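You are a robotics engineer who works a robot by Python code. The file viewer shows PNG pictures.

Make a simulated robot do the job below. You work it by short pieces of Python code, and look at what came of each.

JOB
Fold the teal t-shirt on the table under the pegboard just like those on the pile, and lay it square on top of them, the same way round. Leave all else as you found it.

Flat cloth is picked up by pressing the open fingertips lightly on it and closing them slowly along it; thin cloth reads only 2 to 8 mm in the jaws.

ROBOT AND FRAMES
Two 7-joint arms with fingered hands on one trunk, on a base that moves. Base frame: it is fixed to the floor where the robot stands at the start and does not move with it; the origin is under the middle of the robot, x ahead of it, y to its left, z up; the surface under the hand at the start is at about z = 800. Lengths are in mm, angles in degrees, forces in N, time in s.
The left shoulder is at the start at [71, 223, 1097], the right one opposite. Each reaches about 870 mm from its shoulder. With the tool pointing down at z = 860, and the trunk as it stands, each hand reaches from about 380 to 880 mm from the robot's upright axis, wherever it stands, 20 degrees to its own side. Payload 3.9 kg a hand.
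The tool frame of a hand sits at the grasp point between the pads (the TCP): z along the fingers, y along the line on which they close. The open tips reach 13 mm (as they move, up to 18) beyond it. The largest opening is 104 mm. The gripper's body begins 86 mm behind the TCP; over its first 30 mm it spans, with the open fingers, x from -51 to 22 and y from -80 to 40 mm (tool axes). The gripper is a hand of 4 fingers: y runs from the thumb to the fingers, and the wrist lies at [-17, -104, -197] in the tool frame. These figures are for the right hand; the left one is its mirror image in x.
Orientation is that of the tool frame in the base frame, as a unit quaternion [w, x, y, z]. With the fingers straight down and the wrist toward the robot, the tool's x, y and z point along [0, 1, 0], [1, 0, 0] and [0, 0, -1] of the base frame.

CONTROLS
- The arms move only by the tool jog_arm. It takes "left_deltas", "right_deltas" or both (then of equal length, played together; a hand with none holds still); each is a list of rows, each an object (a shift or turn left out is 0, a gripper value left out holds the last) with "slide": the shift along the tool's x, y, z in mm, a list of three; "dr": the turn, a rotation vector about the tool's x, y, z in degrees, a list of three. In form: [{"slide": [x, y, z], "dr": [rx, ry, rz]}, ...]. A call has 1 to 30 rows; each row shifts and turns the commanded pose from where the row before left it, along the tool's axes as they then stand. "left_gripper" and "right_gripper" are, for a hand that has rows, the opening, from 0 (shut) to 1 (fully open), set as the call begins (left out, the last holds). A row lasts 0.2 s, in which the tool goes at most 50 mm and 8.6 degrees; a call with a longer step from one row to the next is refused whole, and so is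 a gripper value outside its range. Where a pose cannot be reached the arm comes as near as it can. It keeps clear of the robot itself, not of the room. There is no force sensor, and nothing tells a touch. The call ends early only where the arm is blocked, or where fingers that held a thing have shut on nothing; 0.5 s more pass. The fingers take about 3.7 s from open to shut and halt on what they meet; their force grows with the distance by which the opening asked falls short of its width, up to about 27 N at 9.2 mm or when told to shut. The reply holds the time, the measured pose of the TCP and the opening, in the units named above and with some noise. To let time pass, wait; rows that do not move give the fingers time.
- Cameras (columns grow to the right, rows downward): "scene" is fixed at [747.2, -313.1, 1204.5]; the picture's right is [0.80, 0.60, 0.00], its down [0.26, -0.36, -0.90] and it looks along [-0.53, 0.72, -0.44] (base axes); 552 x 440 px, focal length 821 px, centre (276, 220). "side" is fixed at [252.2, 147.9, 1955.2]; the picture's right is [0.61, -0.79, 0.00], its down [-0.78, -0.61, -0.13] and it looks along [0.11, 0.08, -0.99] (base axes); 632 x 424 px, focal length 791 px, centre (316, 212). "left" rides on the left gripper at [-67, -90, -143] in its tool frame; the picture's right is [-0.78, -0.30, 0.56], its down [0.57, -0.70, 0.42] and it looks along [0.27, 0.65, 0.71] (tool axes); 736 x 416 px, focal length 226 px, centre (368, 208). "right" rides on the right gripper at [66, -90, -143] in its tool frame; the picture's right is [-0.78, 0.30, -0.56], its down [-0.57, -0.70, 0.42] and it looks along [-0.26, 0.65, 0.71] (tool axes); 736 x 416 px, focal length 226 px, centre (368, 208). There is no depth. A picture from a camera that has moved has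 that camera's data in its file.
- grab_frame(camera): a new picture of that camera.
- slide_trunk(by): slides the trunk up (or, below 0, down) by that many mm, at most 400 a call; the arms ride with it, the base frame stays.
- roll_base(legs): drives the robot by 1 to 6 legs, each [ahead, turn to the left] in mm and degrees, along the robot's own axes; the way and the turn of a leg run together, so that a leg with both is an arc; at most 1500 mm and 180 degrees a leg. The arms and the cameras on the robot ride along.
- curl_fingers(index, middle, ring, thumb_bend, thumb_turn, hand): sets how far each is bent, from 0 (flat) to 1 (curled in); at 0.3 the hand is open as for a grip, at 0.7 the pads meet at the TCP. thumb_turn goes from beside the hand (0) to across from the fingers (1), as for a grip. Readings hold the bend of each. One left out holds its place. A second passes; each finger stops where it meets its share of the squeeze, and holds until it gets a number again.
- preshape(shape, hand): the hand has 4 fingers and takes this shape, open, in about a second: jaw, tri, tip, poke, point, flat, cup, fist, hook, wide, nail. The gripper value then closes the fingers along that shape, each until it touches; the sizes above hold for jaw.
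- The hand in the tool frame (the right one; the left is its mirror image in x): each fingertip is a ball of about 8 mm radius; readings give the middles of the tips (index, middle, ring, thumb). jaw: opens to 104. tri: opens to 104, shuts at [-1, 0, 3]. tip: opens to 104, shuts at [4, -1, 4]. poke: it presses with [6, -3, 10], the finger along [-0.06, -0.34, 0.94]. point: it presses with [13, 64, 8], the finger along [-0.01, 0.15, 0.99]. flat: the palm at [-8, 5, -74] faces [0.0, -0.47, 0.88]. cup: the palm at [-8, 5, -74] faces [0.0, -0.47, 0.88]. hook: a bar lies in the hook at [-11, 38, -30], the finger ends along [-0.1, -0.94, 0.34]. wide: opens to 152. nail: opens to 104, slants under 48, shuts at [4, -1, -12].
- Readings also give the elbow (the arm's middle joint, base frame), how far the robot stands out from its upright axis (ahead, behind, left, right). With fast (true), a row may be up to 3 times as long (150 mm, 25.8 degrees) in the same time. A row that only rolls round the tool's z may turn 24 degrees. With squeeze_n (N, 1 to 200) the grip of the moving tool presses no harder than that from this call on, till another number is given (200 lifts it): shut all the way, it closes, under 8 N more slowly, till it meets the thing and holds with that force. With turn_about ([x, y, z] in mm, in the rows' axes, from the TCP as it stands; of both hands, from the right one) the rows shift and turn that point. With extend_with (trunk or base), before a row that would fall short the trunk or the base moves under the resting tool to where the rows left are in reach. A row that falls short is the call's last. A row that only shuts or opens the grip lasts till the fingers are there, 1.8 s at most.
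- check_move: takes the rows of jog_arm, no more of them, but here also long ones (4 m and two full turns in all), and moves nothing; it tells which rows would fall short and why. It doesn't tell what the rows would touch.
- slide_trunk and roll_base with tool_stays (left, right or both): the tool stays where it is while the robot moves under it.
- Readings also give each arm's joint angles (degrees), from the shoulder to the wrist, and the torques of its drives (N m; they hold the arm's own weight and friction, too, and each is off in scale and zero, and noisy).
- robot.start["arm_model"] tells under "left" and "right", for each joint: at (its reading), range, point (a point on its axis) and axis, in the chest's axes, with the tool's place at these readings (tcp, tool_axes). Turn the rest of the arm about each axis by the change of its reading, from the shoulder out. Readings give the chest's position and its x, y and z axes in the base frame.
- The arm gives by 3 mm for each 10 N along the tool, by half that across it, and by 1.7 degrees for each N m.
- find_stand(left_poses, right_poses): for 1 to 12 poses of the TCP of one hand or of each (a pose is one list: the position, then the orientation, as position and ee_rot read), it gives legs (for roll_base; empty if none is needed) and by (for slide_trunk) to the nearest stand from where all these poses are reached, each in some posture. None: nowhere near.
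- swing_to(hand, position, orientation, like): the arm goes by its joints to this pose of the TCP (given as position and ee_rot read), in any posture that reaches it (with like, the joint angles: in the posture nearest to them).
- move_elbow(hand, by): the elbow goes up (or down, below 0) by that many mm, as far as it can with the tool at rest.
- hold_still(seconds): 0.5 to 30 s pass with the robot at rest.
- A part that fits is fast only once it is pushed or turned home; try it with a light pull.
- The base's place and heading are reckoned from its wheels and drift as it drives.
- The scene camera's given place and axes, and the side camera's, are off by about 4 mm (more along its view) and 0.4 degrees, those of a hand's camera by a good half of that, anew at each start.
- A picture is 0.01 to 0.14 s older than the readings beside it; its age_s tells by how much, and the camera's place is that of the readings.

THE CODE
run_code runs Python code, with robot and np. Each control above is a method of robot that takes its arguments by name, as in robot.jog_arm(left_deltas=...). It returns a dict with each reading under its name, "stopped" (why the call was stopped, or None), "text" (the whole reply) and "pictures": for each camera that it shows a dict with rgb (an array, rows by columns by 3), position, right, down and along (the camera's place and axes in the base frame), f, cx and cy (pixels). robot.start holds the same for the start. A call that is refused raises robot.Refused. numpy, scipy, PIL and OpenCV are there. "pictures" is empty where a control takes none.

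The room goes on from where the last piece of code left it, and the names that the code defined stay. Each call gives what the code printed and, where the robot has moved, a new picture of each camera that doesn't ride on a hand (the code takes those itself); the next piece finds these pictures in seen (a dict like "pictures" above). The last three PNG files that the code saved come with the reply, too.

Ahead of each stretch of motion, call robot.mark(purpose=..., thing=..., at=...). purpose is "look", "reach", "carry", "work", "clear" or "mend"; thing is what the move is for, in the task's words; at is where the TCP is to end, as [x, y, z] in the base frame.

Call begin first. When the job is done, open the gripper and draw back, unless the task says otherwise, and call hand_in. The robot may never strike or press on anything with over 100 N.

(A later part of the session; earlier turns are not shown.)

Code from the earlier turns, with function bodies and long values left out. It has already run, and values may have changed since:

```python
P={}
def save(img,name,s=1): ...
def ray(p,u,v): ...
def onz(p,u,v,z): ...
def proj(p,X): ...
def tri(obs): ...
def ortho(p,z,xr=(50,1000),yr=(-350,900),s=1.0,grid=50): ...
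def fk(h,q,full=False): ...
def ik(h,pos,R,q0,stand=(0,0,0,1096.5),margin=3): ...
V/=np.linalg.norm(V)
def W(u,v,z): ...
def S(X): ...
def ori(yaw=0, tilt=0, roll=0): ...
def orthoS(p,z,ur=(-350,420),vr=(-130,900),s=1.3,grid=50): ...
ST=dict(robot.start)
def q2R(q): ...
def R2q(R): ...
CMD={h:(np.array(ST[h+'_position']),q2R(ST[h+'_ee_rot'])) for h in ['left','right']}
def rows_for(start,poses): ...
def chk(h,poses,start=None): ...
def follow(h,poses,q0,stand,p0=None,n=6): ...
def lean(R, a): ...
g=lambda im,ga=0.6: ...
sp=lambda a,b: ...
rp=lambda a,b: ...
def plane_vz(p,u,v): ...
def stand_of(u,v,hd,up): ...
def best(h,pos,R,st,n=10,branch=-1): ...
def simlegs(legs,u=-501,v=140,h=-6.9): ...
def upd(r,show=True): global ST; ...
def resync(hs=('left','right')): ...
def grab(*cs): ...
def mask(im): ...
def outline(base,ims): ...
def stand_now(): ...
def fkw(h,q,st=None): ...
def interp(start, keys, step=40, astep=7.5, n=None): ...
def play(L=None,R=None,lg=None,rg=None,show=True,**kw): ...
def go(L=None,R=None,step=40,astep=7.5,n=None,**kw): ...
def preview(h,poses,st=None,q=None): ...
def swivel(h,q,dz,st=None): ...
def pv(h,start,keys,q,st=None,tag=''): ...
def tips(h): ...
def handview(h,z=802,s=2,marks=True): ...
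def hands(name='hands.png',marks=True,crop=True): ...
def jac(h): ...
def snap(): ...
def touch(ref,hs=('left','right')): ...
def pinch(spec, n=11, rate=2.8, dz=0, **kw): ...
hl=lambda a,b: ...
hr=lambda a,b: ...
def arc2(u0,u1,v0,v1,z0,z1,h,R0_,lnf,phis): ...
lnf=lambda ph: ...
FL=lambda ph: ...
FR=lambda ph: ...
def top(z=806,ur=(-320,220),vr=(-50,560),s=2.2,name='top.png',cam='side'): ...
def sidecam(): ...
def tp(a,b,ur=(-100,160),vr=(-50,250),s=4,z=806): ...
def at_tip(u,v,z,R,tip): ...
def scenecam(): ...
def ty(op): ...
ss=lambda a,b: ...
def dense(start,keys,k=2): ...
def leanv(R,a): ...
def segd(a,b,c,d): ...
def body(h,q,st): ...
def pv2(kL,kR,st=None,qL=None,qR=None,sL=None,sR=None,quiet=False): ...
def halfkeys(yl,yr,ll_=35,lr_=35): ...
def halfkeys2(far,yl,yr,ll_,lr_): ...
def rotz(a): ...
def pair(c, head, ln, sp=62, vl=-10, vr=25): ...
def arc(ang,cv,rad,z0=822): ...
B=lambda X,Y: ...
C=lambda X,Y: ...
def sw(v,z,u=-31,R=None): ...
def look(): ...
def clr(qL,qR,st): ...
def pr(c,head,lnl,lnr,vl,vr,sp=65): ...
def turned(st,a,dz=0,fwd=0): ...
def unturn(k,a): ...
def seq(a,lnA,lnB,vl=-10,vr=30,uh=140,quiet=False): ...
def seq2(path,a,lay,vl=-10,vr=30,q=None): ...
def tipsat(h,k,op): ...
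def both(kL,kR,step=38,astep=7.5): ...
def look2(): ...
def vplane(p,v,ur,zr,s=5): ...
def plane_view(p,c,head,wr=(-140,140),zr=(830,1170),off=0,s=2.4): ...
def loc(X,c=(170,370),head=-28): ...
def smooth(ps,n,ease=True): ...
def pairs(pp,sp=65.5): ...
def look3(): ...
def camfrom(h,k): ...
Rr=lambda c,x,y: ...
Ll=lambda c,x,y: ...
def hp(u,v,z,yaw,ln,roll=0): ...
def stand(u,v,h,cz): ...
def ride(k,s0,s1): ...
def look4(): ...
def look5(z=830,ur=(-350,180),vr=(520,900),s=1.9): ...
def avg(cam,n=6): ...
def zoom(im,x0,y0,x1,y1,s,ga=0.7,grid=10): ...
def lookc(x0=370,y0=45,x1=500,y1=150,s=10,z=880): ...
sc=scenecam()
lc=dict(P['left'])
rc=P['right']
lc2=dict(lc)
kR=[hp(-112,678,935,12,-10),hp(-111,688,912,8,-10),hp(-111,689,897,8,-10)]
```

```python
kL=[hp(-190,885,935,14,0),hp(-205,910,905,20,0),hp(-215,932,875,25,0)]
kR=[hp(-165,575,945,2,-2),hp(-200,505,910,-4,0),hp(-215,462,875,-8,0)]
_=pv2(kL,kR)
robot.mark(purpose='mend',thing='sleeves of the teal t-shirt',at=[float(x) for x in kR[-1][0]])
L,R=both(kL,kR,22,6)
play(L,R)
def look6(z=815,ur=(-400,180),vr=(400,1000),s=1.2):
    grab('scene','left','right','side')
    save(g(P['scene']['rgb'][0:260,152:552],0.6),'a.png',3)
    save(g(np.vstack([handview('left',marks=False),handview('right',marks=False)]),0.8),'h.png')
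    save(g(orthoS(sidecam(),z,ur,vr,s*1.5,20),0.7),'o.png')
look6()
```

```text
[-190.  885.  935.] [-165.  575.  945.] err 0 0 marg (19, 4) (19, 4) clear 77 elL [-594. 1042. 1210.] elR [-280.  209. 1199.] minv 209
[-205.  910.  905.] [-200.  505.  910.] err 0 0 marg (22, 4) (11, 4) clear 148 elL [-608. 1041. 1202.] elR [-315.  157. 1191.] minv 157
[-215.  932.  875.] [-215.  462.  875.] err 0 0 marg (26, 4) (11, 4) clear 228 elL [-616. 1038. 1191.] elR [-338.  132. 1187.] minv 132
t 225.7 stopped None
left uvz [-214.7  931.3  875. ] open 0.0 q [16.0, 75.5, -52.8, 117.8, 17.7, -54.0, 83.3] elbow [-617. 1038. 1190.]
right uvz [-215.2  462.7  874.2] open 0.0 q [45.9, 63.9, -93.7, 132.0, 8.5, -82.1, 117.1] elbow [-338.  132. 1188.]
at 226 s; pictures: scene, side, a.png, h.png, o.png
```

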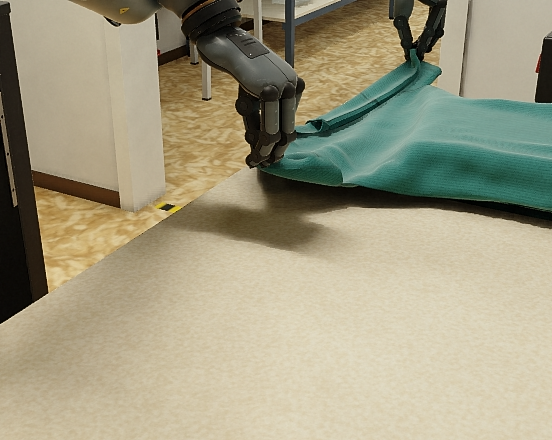

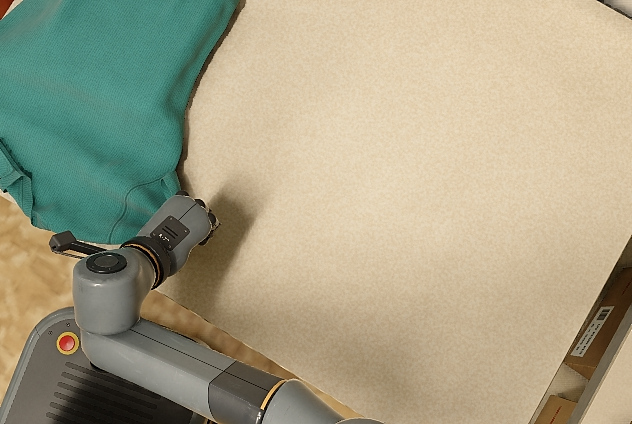

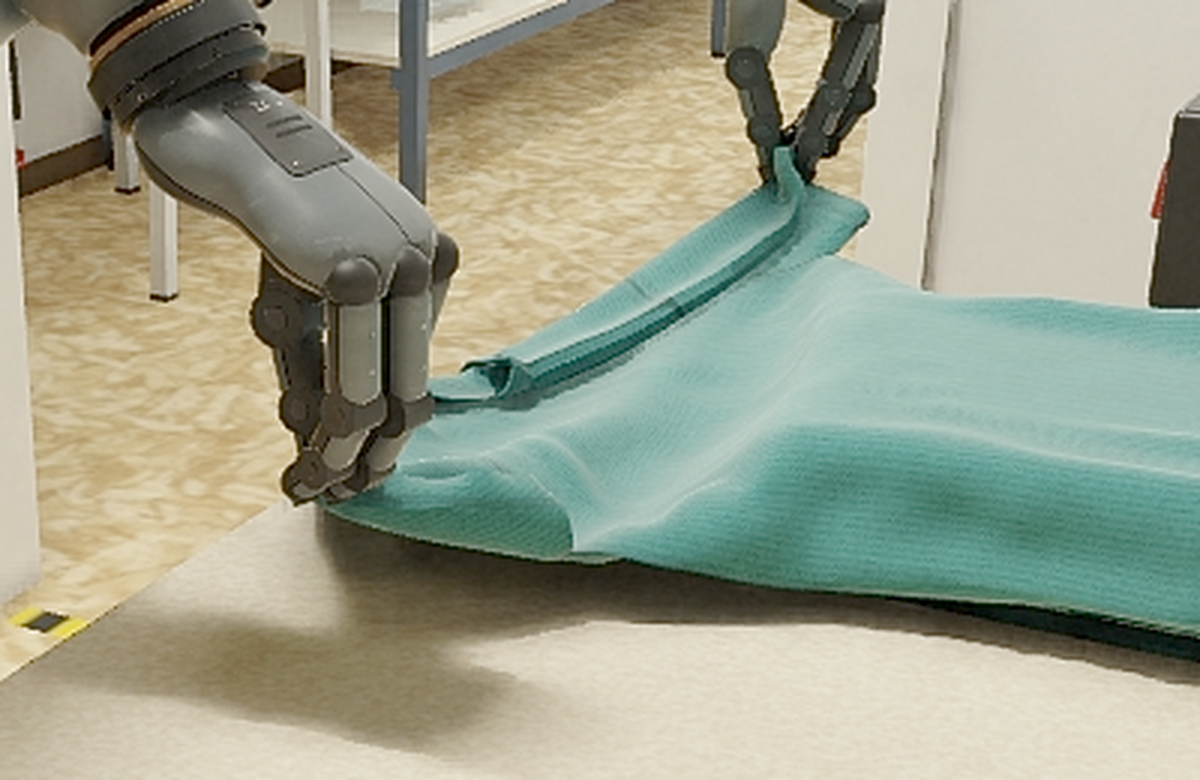

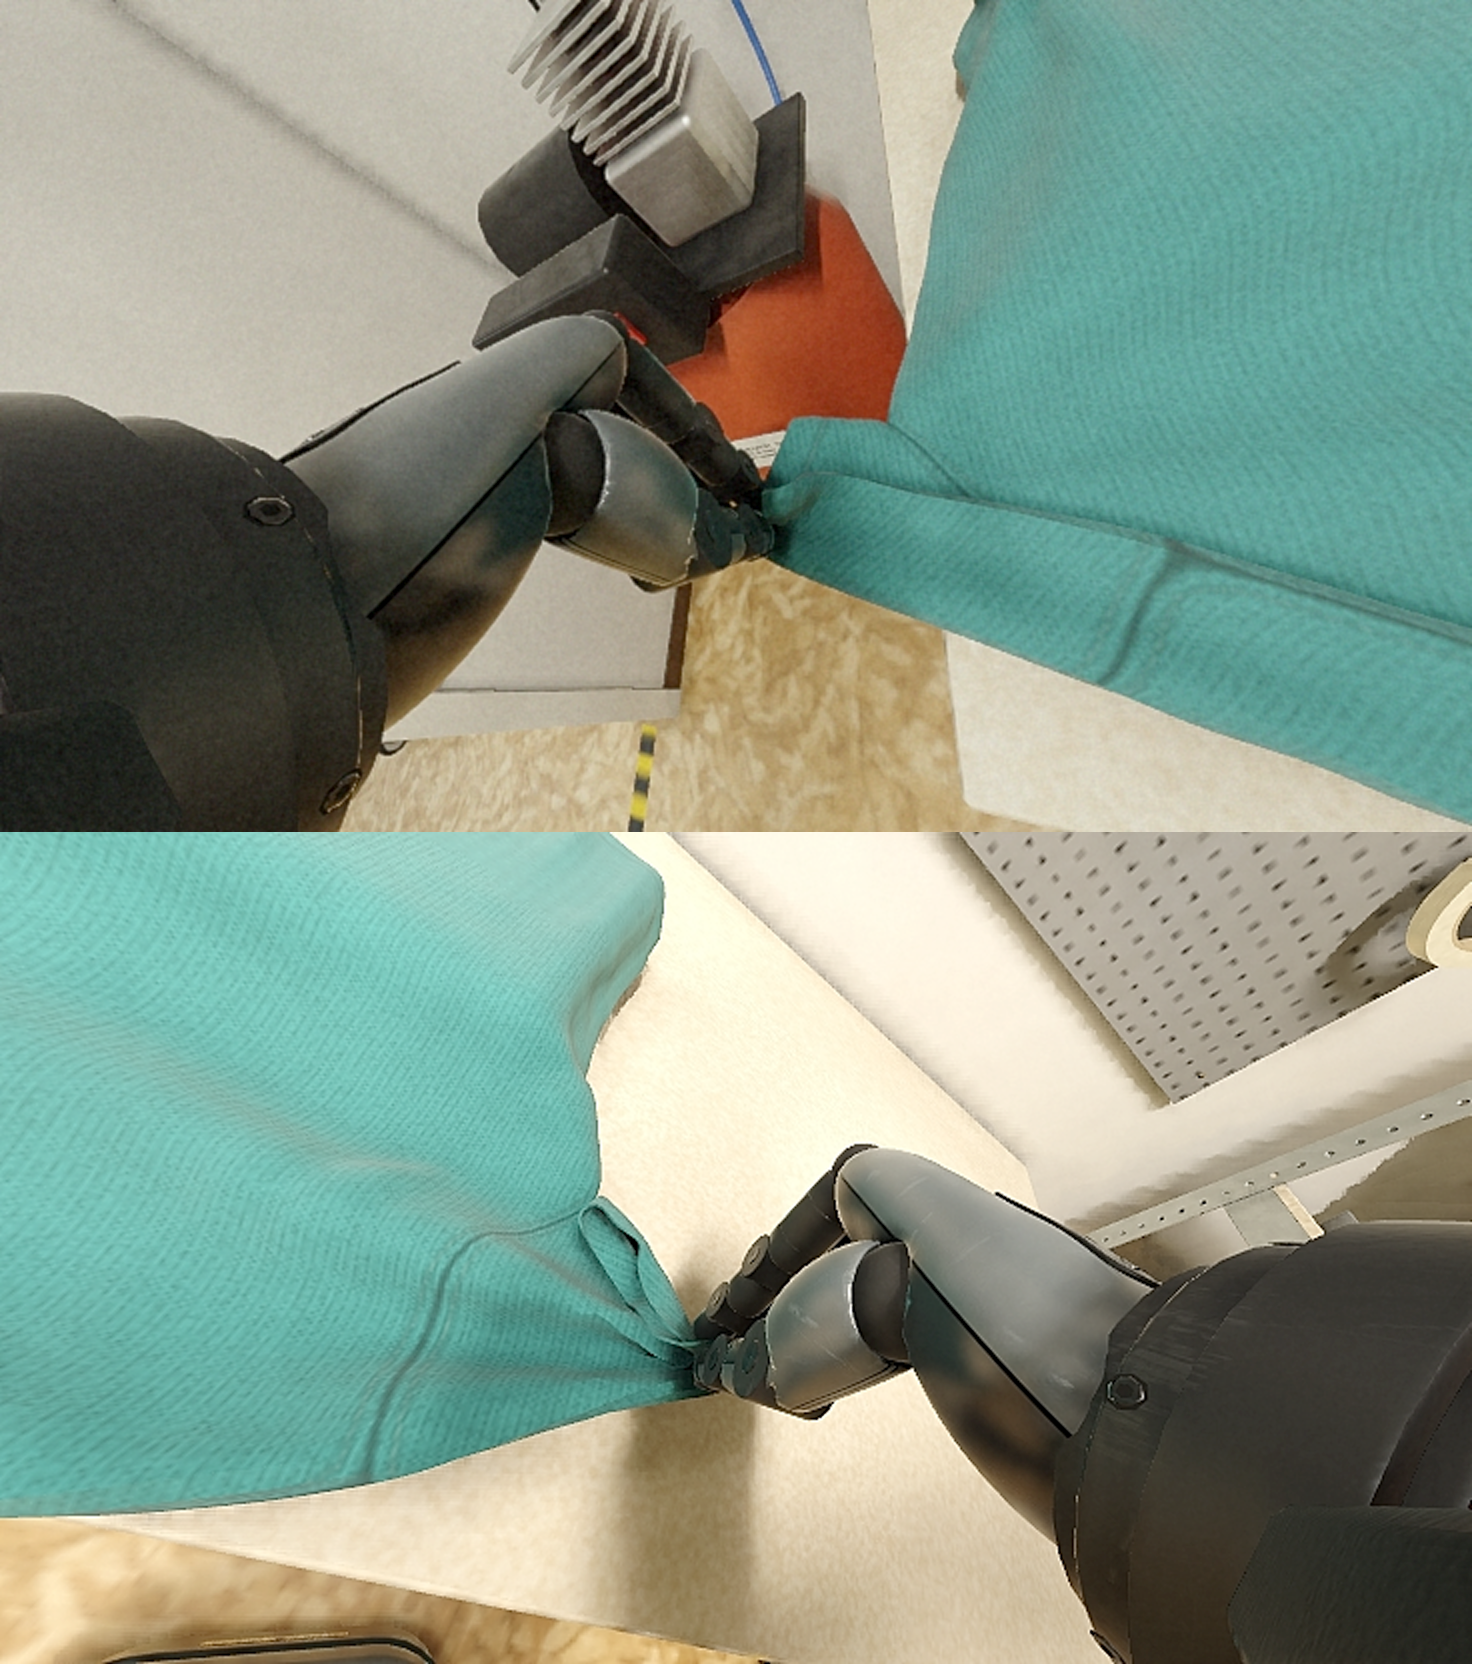

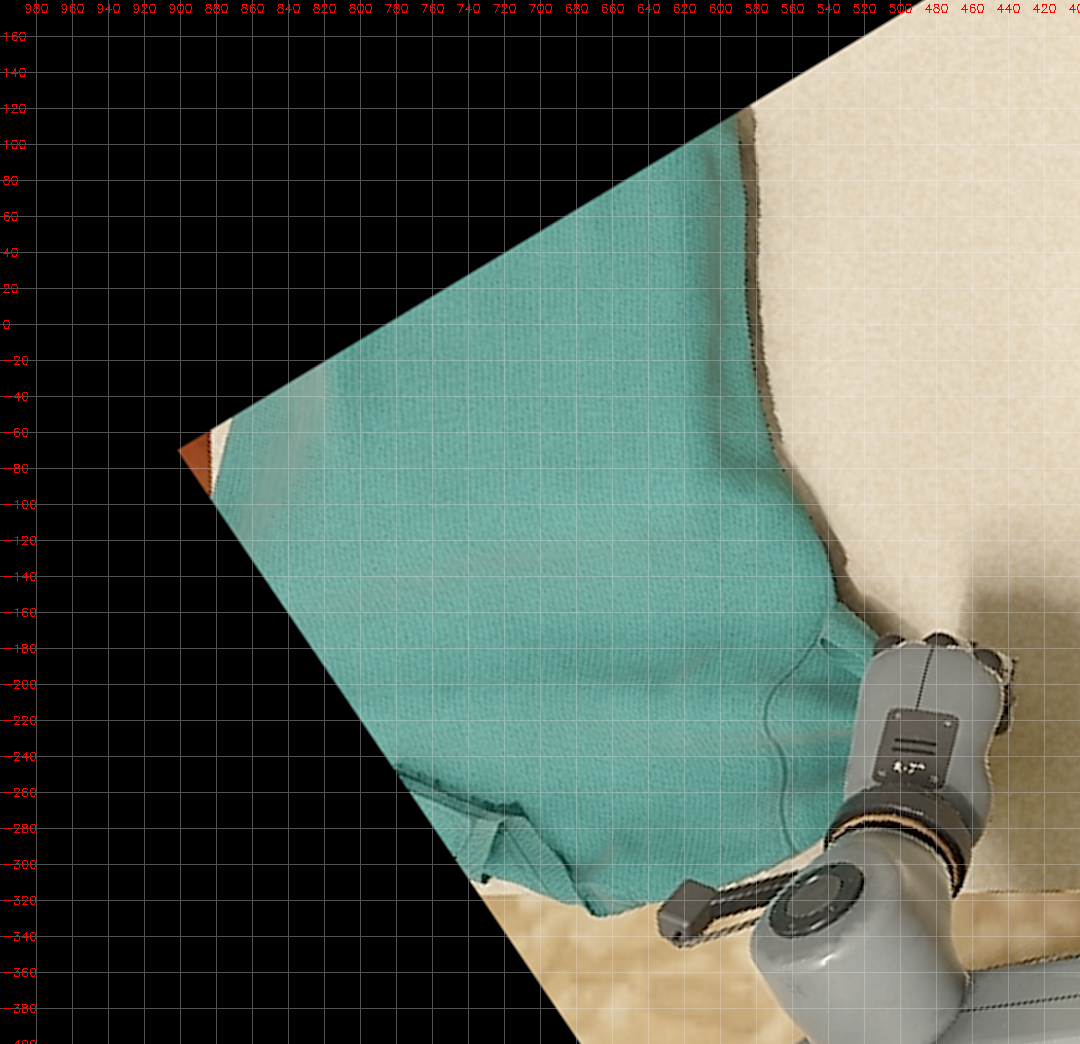

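```python
print(ST['t'])
for h in('left','right'):print(h,S(ST[h+'_position']).round(1),S(CMD[h][0]).round(1),ST[h+'_opening'])
kL=[hp(-220,930,930,-25,0),hp(-226,918,985,-85,0),hp(-226,940,860,-95,0),hp(-226,800,985,-75,0),hp(-226,625,850,-58,0)]
kR=[hp(-220,458,852,-22,0),hp(-226,455,838,-35,0),hp(-226,455,838,-35,0),hp(-226,455,838,-35,0),hp(-226,455,838,-35,0)]
qL,qR=pv2(kL,kR);print(qL.round(),qR.round())
```

```text
225.7
left [-214.7  931.3  875. ] [-215.  932.  875.] 0.0
right [-215.2  462.7  874.2] [-215.  462.  875.] 0.0
[-220.  930.  930.] [-220.  458.  852.] err 0 0 marg (23, 4) (16, 4) clear 259 elL [-613. 1050. 1292.] elR [-337.  151. 1158.] minv 134
[-226.  918.  985.] [-226.  455.  838.] err 0 0 marg (41, 5) (15, 6) clear 309 elL [-560. 1044. 1265.] elR [-340.  167. 1133.] minv 153
[-226.  940.  860.] [-226.  455.  838.] err 0 0 marg (41, 6) (15, 6) clear 310 elL [-522. 1021. 1199.] elR [-340.  167. 1133.] minv 167
[-226.  800.  985.] [-226.  455.  838.] err 0 0 marg (24, 4) (15, 6) clear 196 elL [-552. 1042. 1261.] elR [-340.  167. 1133.] minv 167
[-226.  625.  850.] [-226.  455.  838.] err 0 0 marg (27, 4) (15, 6) clear 48 elL [-504.  972. 1117.] elR [-340.  167. 1133.] minv 167
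[ 35.  49. -69. 116.  47. -44.   4.] [ 40.  52. -89. 124.  15. -99. 137.]
at 226 s; pictures: none, as the robot has not moved
```

```python
robot.mark(purpose='mend',thing='left shoulder of the teal t-shirt',at=[float(x) for x in kL[1][0]])
L,R=both(kL[:2],kR[:2],24,7.5)
play(L,R)
look6()
```

```text
t 229.6 stopped None
left uvz [-226.1  917.1  985.8] open 0.0 q [48.4, 83.6, -55.6, 100.5, 126.1, -68.8, -78.6] elbow [-557. 1044. 1278.]
right uvz [-226.4  455.4  836.8] open 0.0 q [39.8, 52.1, -89.1, 124.0, 15.0, -99.5, 136.6] elbow [-340.  167. 1131.]
at 230 s; pictures: scene, side, a.png, h.png, o.png
```

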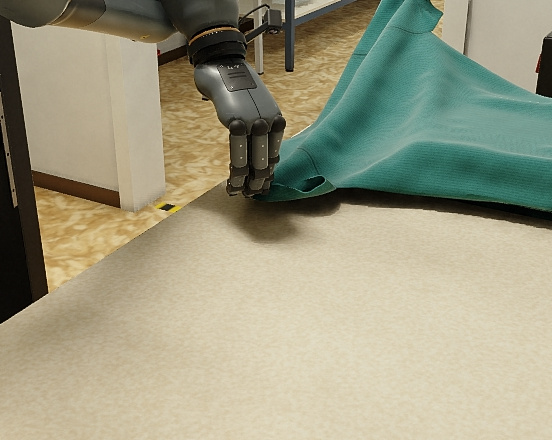

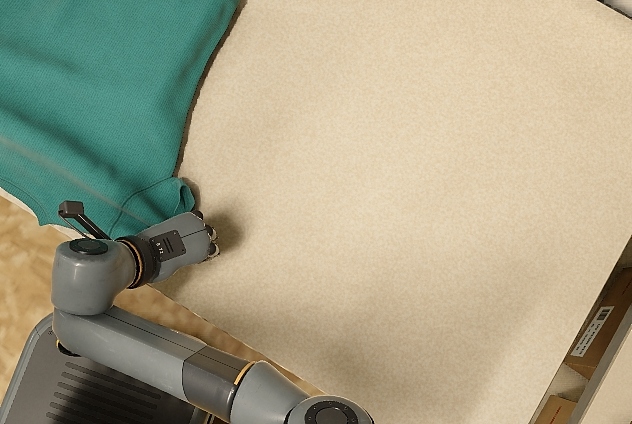

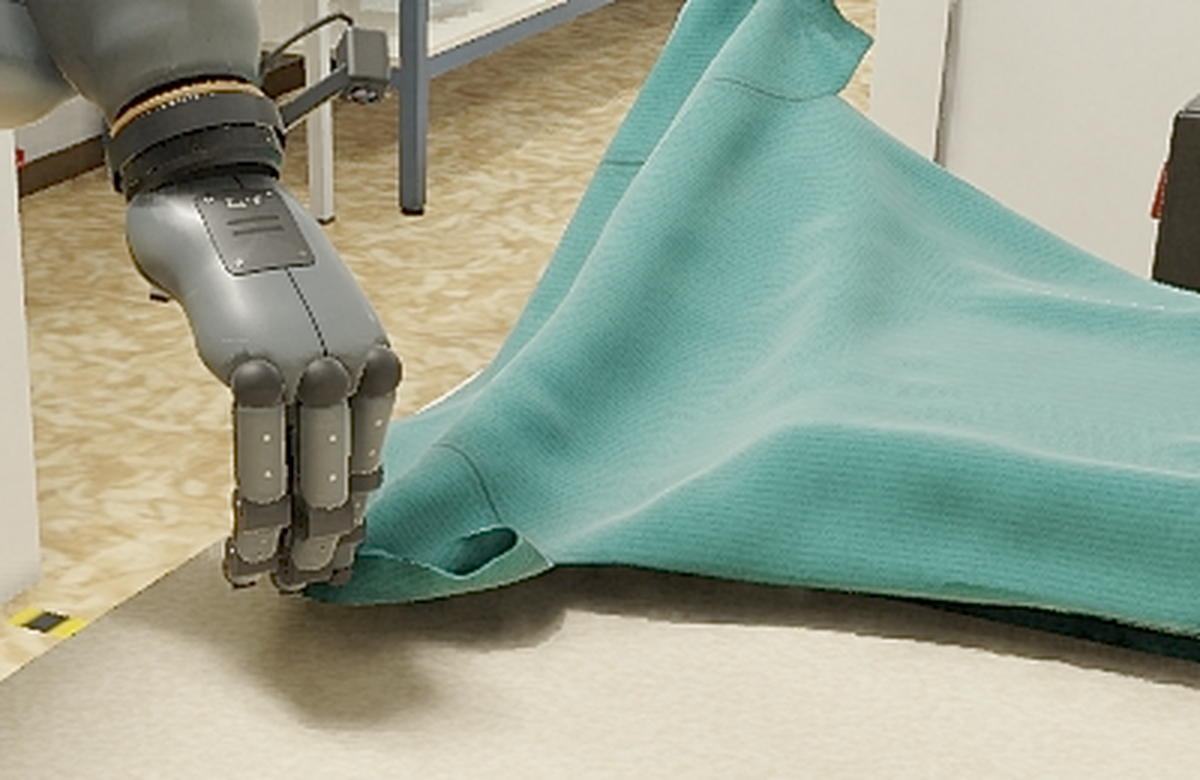

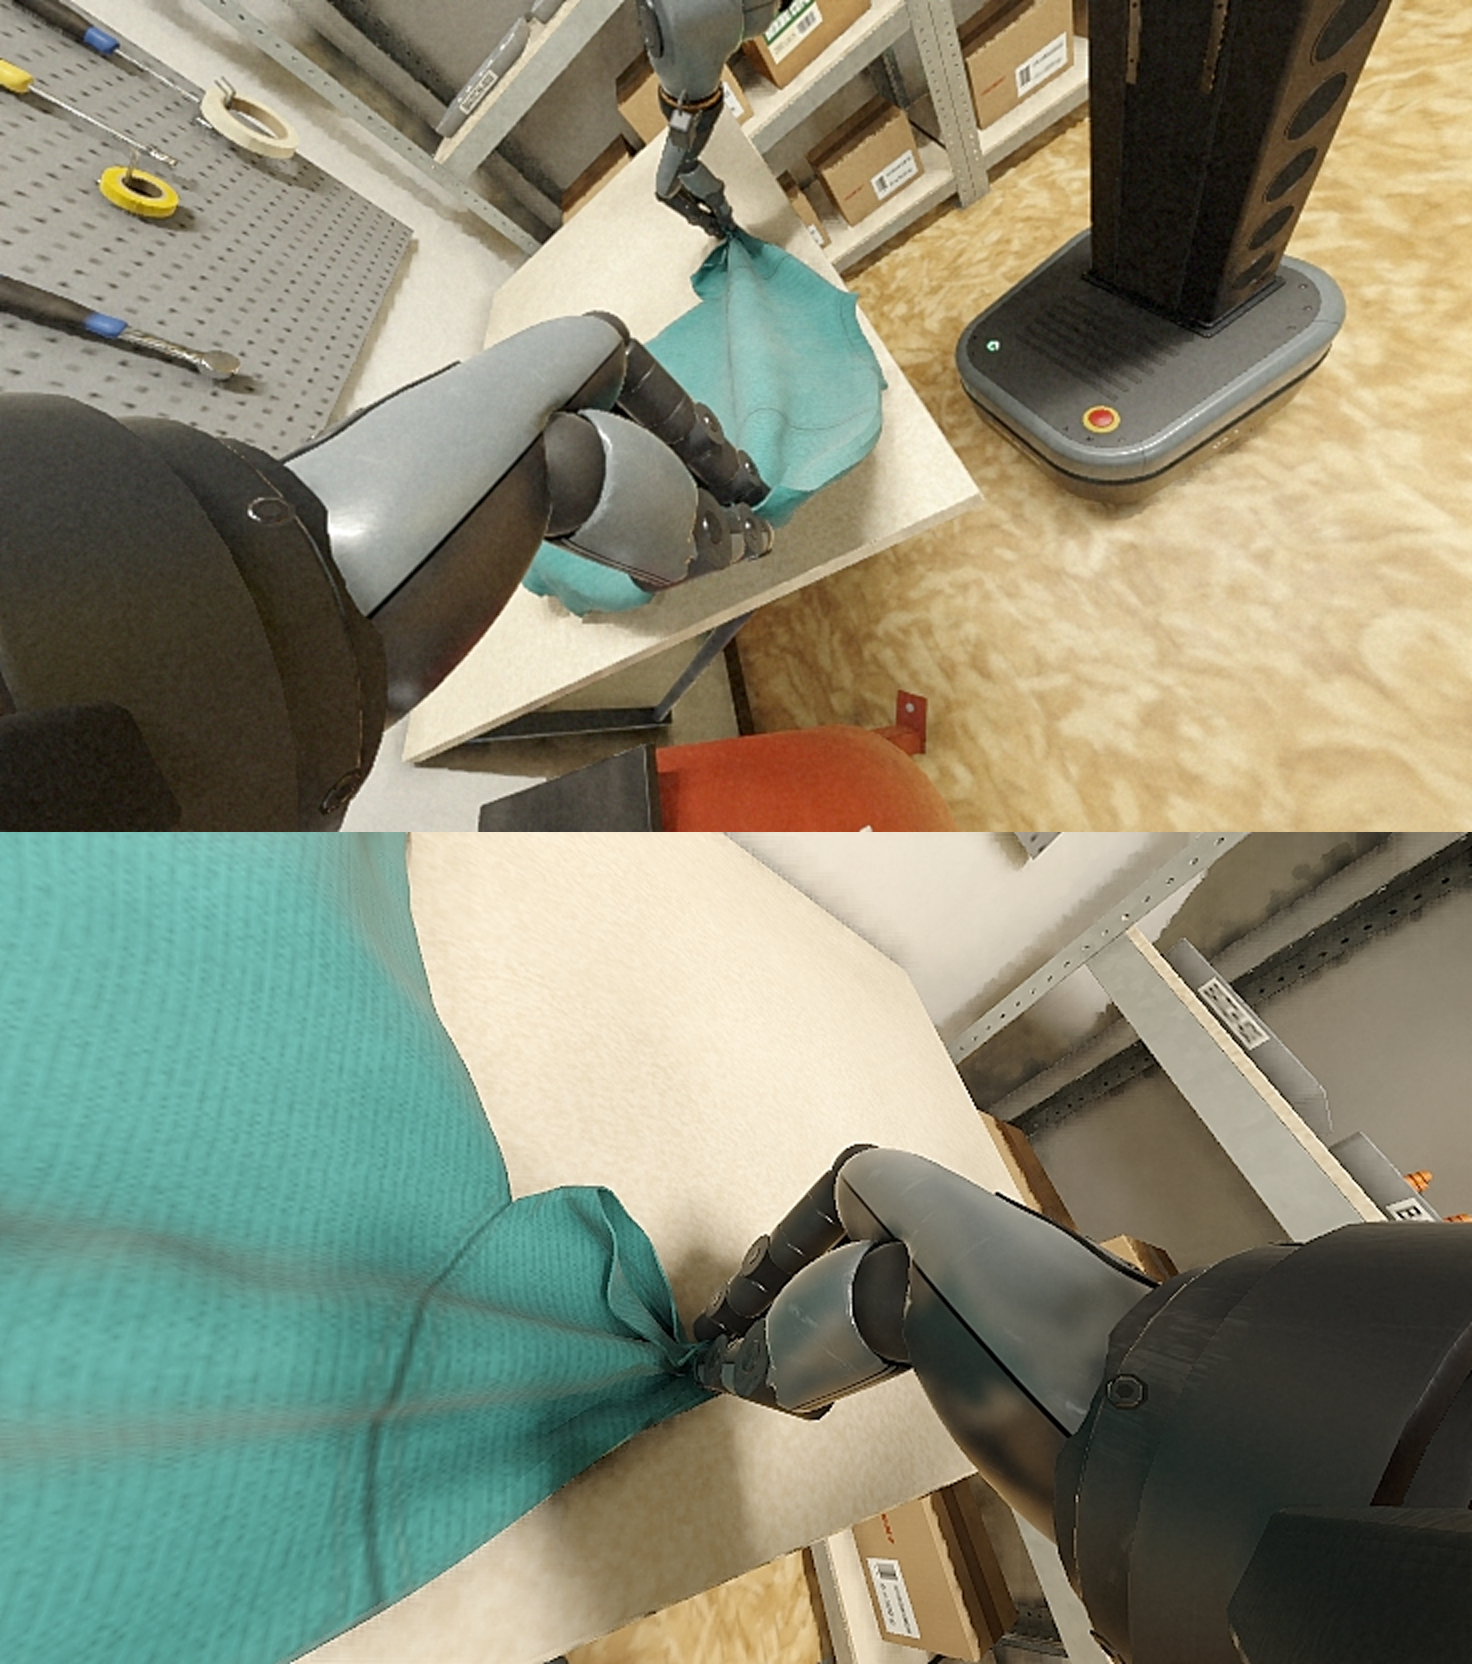

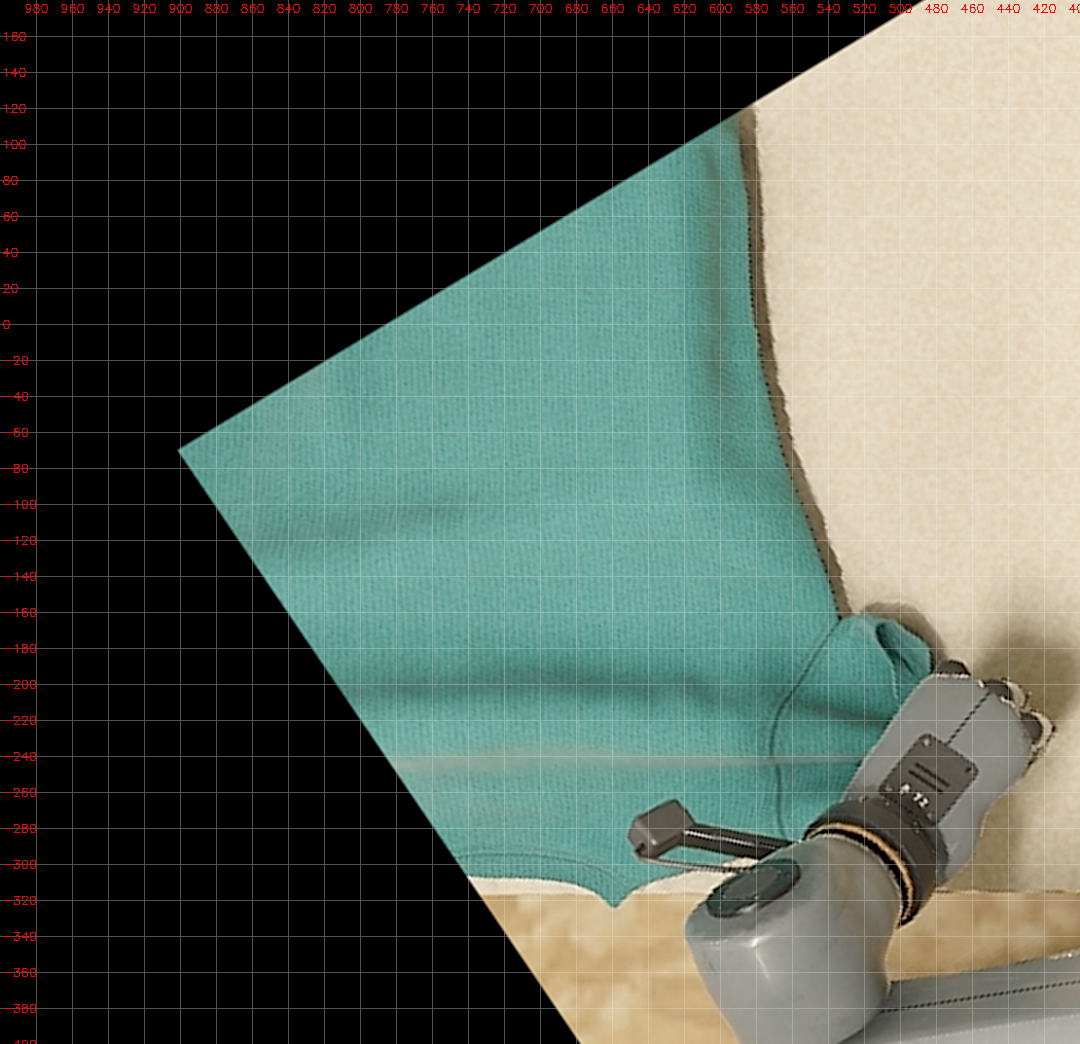

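```python
A={c:avg(c,4) for c in ('scene','side','left','right')}
save(zoom(A['scene'],320,90,552,250,6,0.55),'a.png')
save(zoom(A['side'],100,0,270,200,6),'b.png')
save(zoom(A['left'],230,110,470,330,5),'c.png')
sc=scenecam();sd=sidecam()
X,e=tri([(sc,336,187),(sd,175,176)]);print('armpit',S(X).round(),e)
```

```text
armpit [-163.  528.  818.] [array([ 1.7, -0.3]), array([-0. ,  1.3])]
at 230 s; pictures: a.png, b.png, c.png
```

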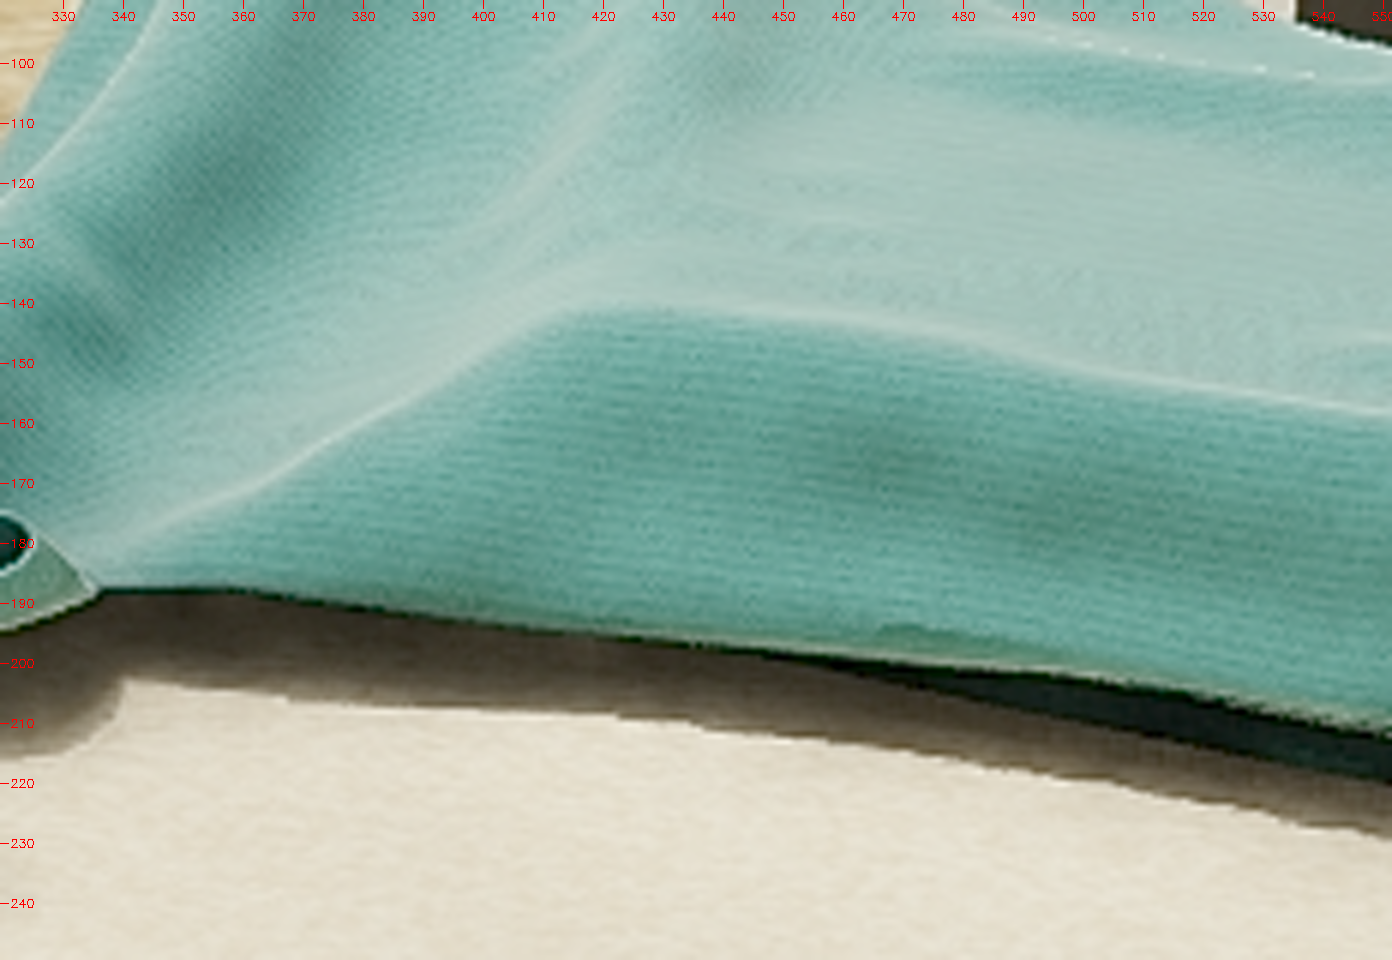

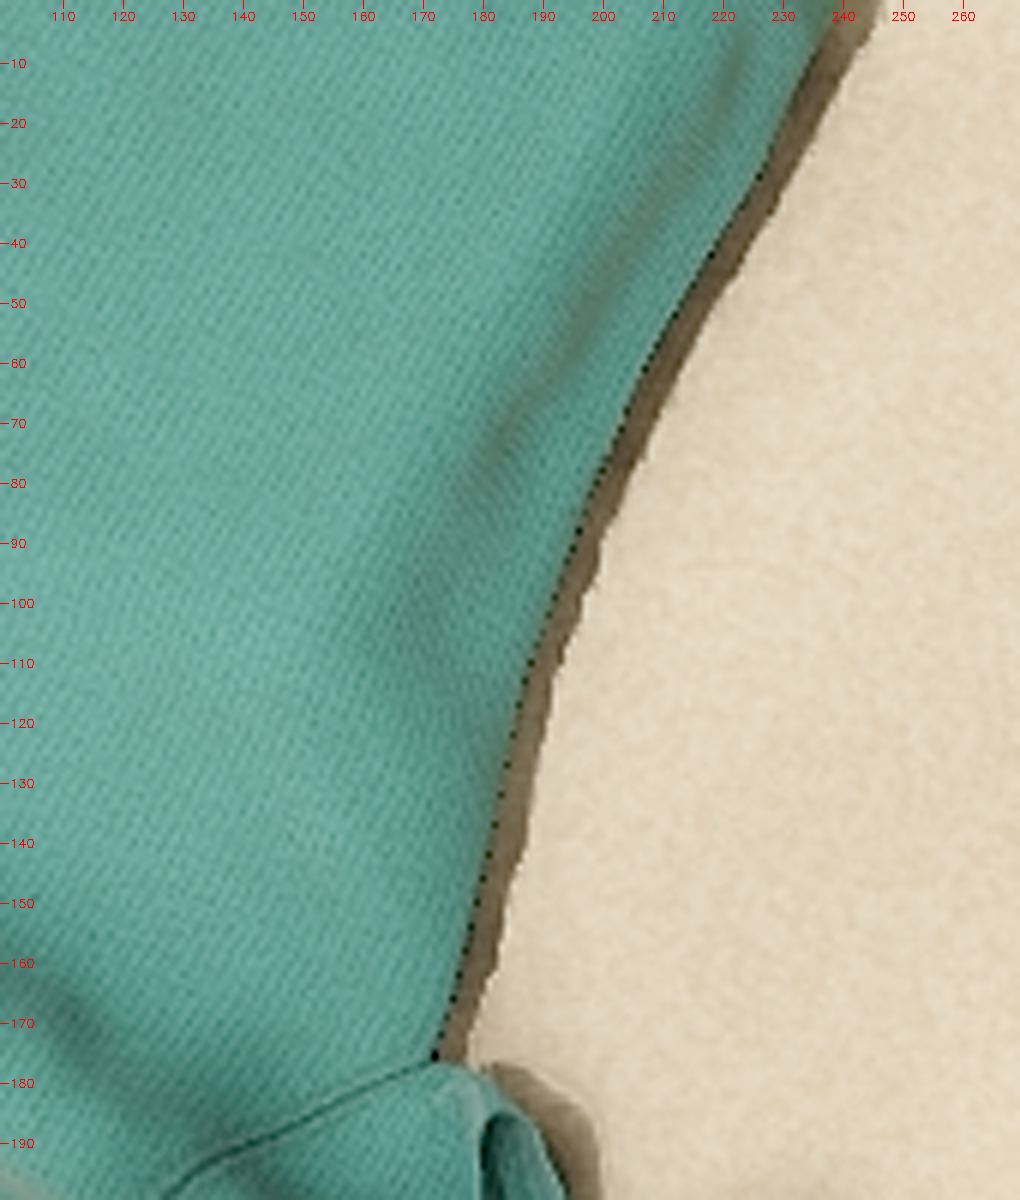

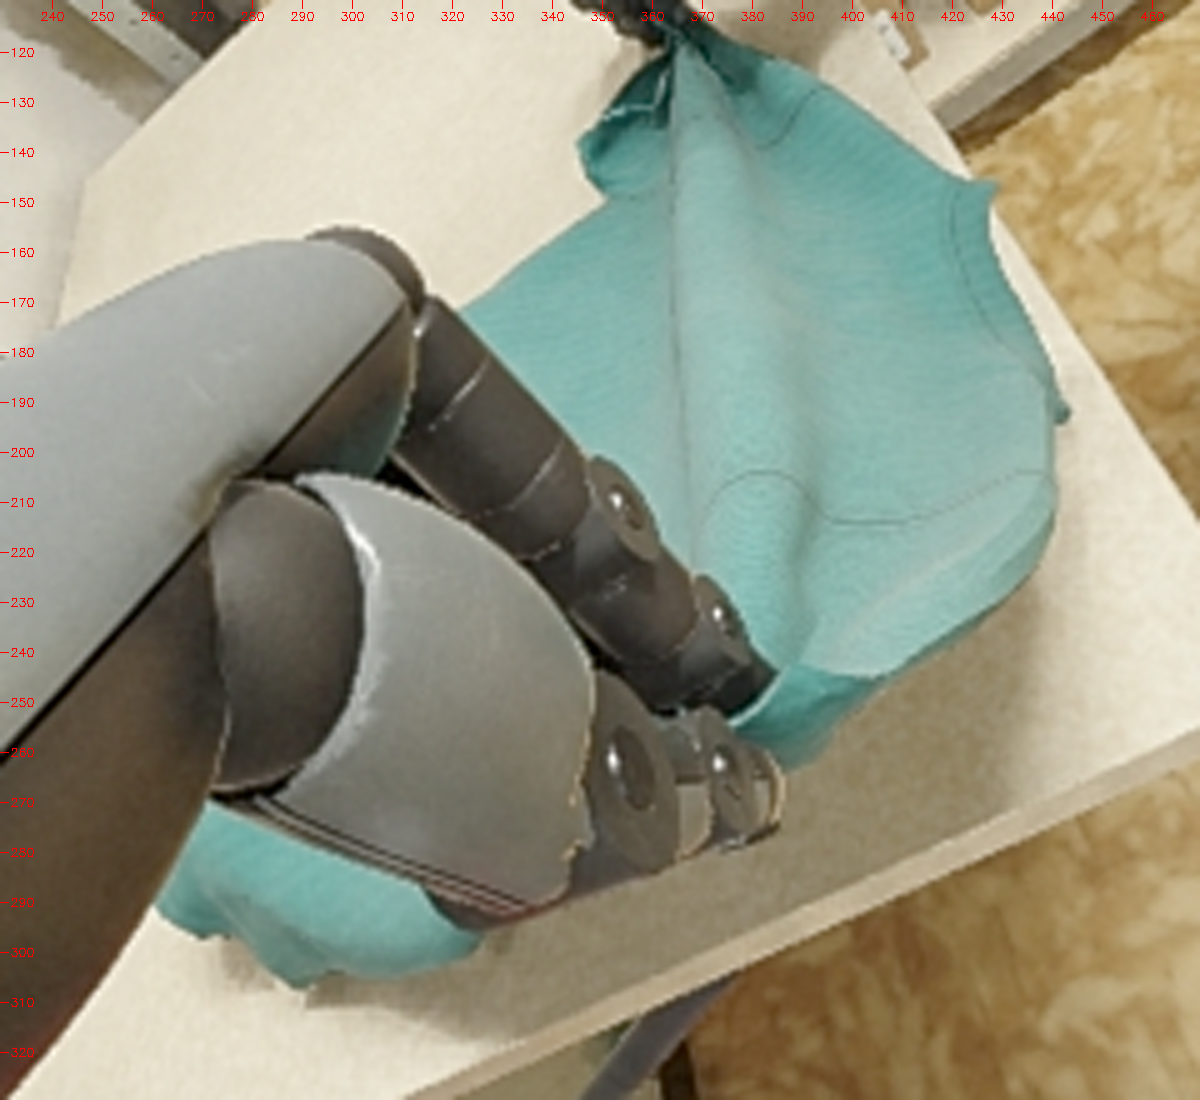

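```python
side_edge=np.array([(172,176),(178,155),(183,130),(188,110),(196,88),(204,68),(212,52),(218,42),(226,29),(237,7)],float)
def on_edge(p,px,q,edge):
    best=None
    for z in np.arange(795,880,0.5):
        X=onz(p,*px,z);a=proj(q,X)
        d=min(np.linalg.norm(a-(e0+np.clip((a-e0)@(e1-e0)/((e1-e0)@(e1-e0)),0,1)*(e1-e0))) for e0,e1 in zip(edge[:-1],edge[1:]))
        if best is None or d<best[0]:best=(d,X)
    return best
for px in [(337,187),(360,188),(390,192),(420,195),(450,199),(480,202),(510,205),(535,210),(551,213)]:
    d,X=on_edge(sc,px,sd,side_edge);print(px,S(X).round(),round(d,1))
for px in [(416,141),(450,142),(480,147),(510,153),(550,158)]:
    print('ridge',px,[S(onz(sc,*px,z)).round().tolist() for z in (858,864)])
for px in [(460,201),(500,210),(550,220)]:print('pile foot',S(onz(sc,*px,800)).round())
lc=P['left']
for n,px,zs in [('neckR',(428,147),(805,815)),('neckL',(443,192),(810,830)),('corner',(288,307),(802,815,830)),('c2',(270,297),(802,830)),('c3',(325,298),(802,830,850))]:
    print(n,[S(onz(lc,*px,z)).round().tolist() for z in zs])
```

```text
(337, 187) [-166.  532.  816.] 1.9
(360, 188) [-140.  539.  817.] 0.2
(390, 192) [-108.  553.  814.] 0.1
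(420, 195) [-76. 564. 813.] 0.1
(450, 199) [-43. 573. 812.] 0.0
(480, 202) [-10. 579. 813.] 0.3
(510, 205) [ 23. 583. 816.] 0.1
(535, 210) [ 50. 584. 816.] 0.0
(551, 213) [ 67. 584. 816.] 0.2
ridge (416, 141) [[-103.0, 612.0, 858.0], [-98.0, 597.0, 864.0]]
ridge (450, 142) [[-67.0, 629.0, 858.0], [-62.0, 614.0, 864.0]]
ridge (480, 147) [[-31.0, 631.0, 858.0], [-27.0, 615.0, 864.0]]
ridge (510, 153) [[4.0, 629.0, 858.0], [8.0, 614.0, 864.0]]
ridge (550, 158) [[48.0, 637.0, 858.0], [51.0, 621.0, 864.0]]
pile foot [-38. 599. 800.]
pile foot [  9. 598. 800.]
pile foot [ 65. 600. 800.]
neckR [[-311.0, 670.0, 805.0], [-311.0, 681.0, 815.0]]
neckL [[-292.0, 781.0, 810.0], [-292.0, 795.0, 830.0]]
corner [[87.0, 826.0, 802.0], [71.0, 833.0, 815.0], [53.0, 841.0, 830.0]]
c2 [[146.0, 783.0, 802.0], [108.0, 801.0, 830.0]]
c3 [[-14.0, 846.0, 802.0], [-39.0, 860.0, 830.0], [-56.0, 869.0, 850.0]]
at 230 s; pictures: none, as the robot has not moved
```

```python
kL=[hp(-230,900,965,-86,0),hp(-238,918,895,-88,0),hp(-240,922,845,-90,0)]
kR=[hp(-230,432,836,-35,0),hp(-238,424,832,-35,0),hp(-240,424,828,-35,0)]
qL,qR=pv2(kL,kR);print(qL.round(),qR.round())
robot.mark(purpose='mend',thing='teal t-shirt, spread square to the pile',at=[float(x) for x in kL[-1][0]])
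L,R=both(kL,kR,20,7.5)
play(L,R)
look6()
```

```text
[-230.  900.  965.] [-230.  432.  836.] err 0 0 marg (40, 5) (17, 6) clear 311 elL [-553. 1042. 1270.] elR [-349.  148. 1142.] minv 148
[-238.  918.  895.] [-238.  424.  832.] err 0 0 marg (42, 5) (16, 4) clear 318 elL [-545. 1038. 1238.] elR [-354.  141. 1143.] minv 141
[-240.  922.  845.] [-240.  424.  828.] err 0 0 marg (44, 5) (17, 4) clear 338 elL [-532. 1029. 1211.] elR [-355.  142. 1141.] minv 142
[ 41.  71. -62.  88. 119. -64. -92.] [ 37.  57. -91. 127.  11. -97. 138.]
t 232.5 stopped None
left uvz [-240.1  921.   845.2] open 0.0 q [41.1, 70.7, -61.7, 88.0, 119.7, -63.8, -92.3] elbow [-533. 1029. 1211.]
right uvz [-240.3  424.   827.1] open 0.0 q [37.4, 57.5, -91.5, 126.7, 11.4, -96.3, 138.0] elbow [-354.  142. 1142.]
at 233 s; pictures: scene, side, a.png, h.png, o.png
```

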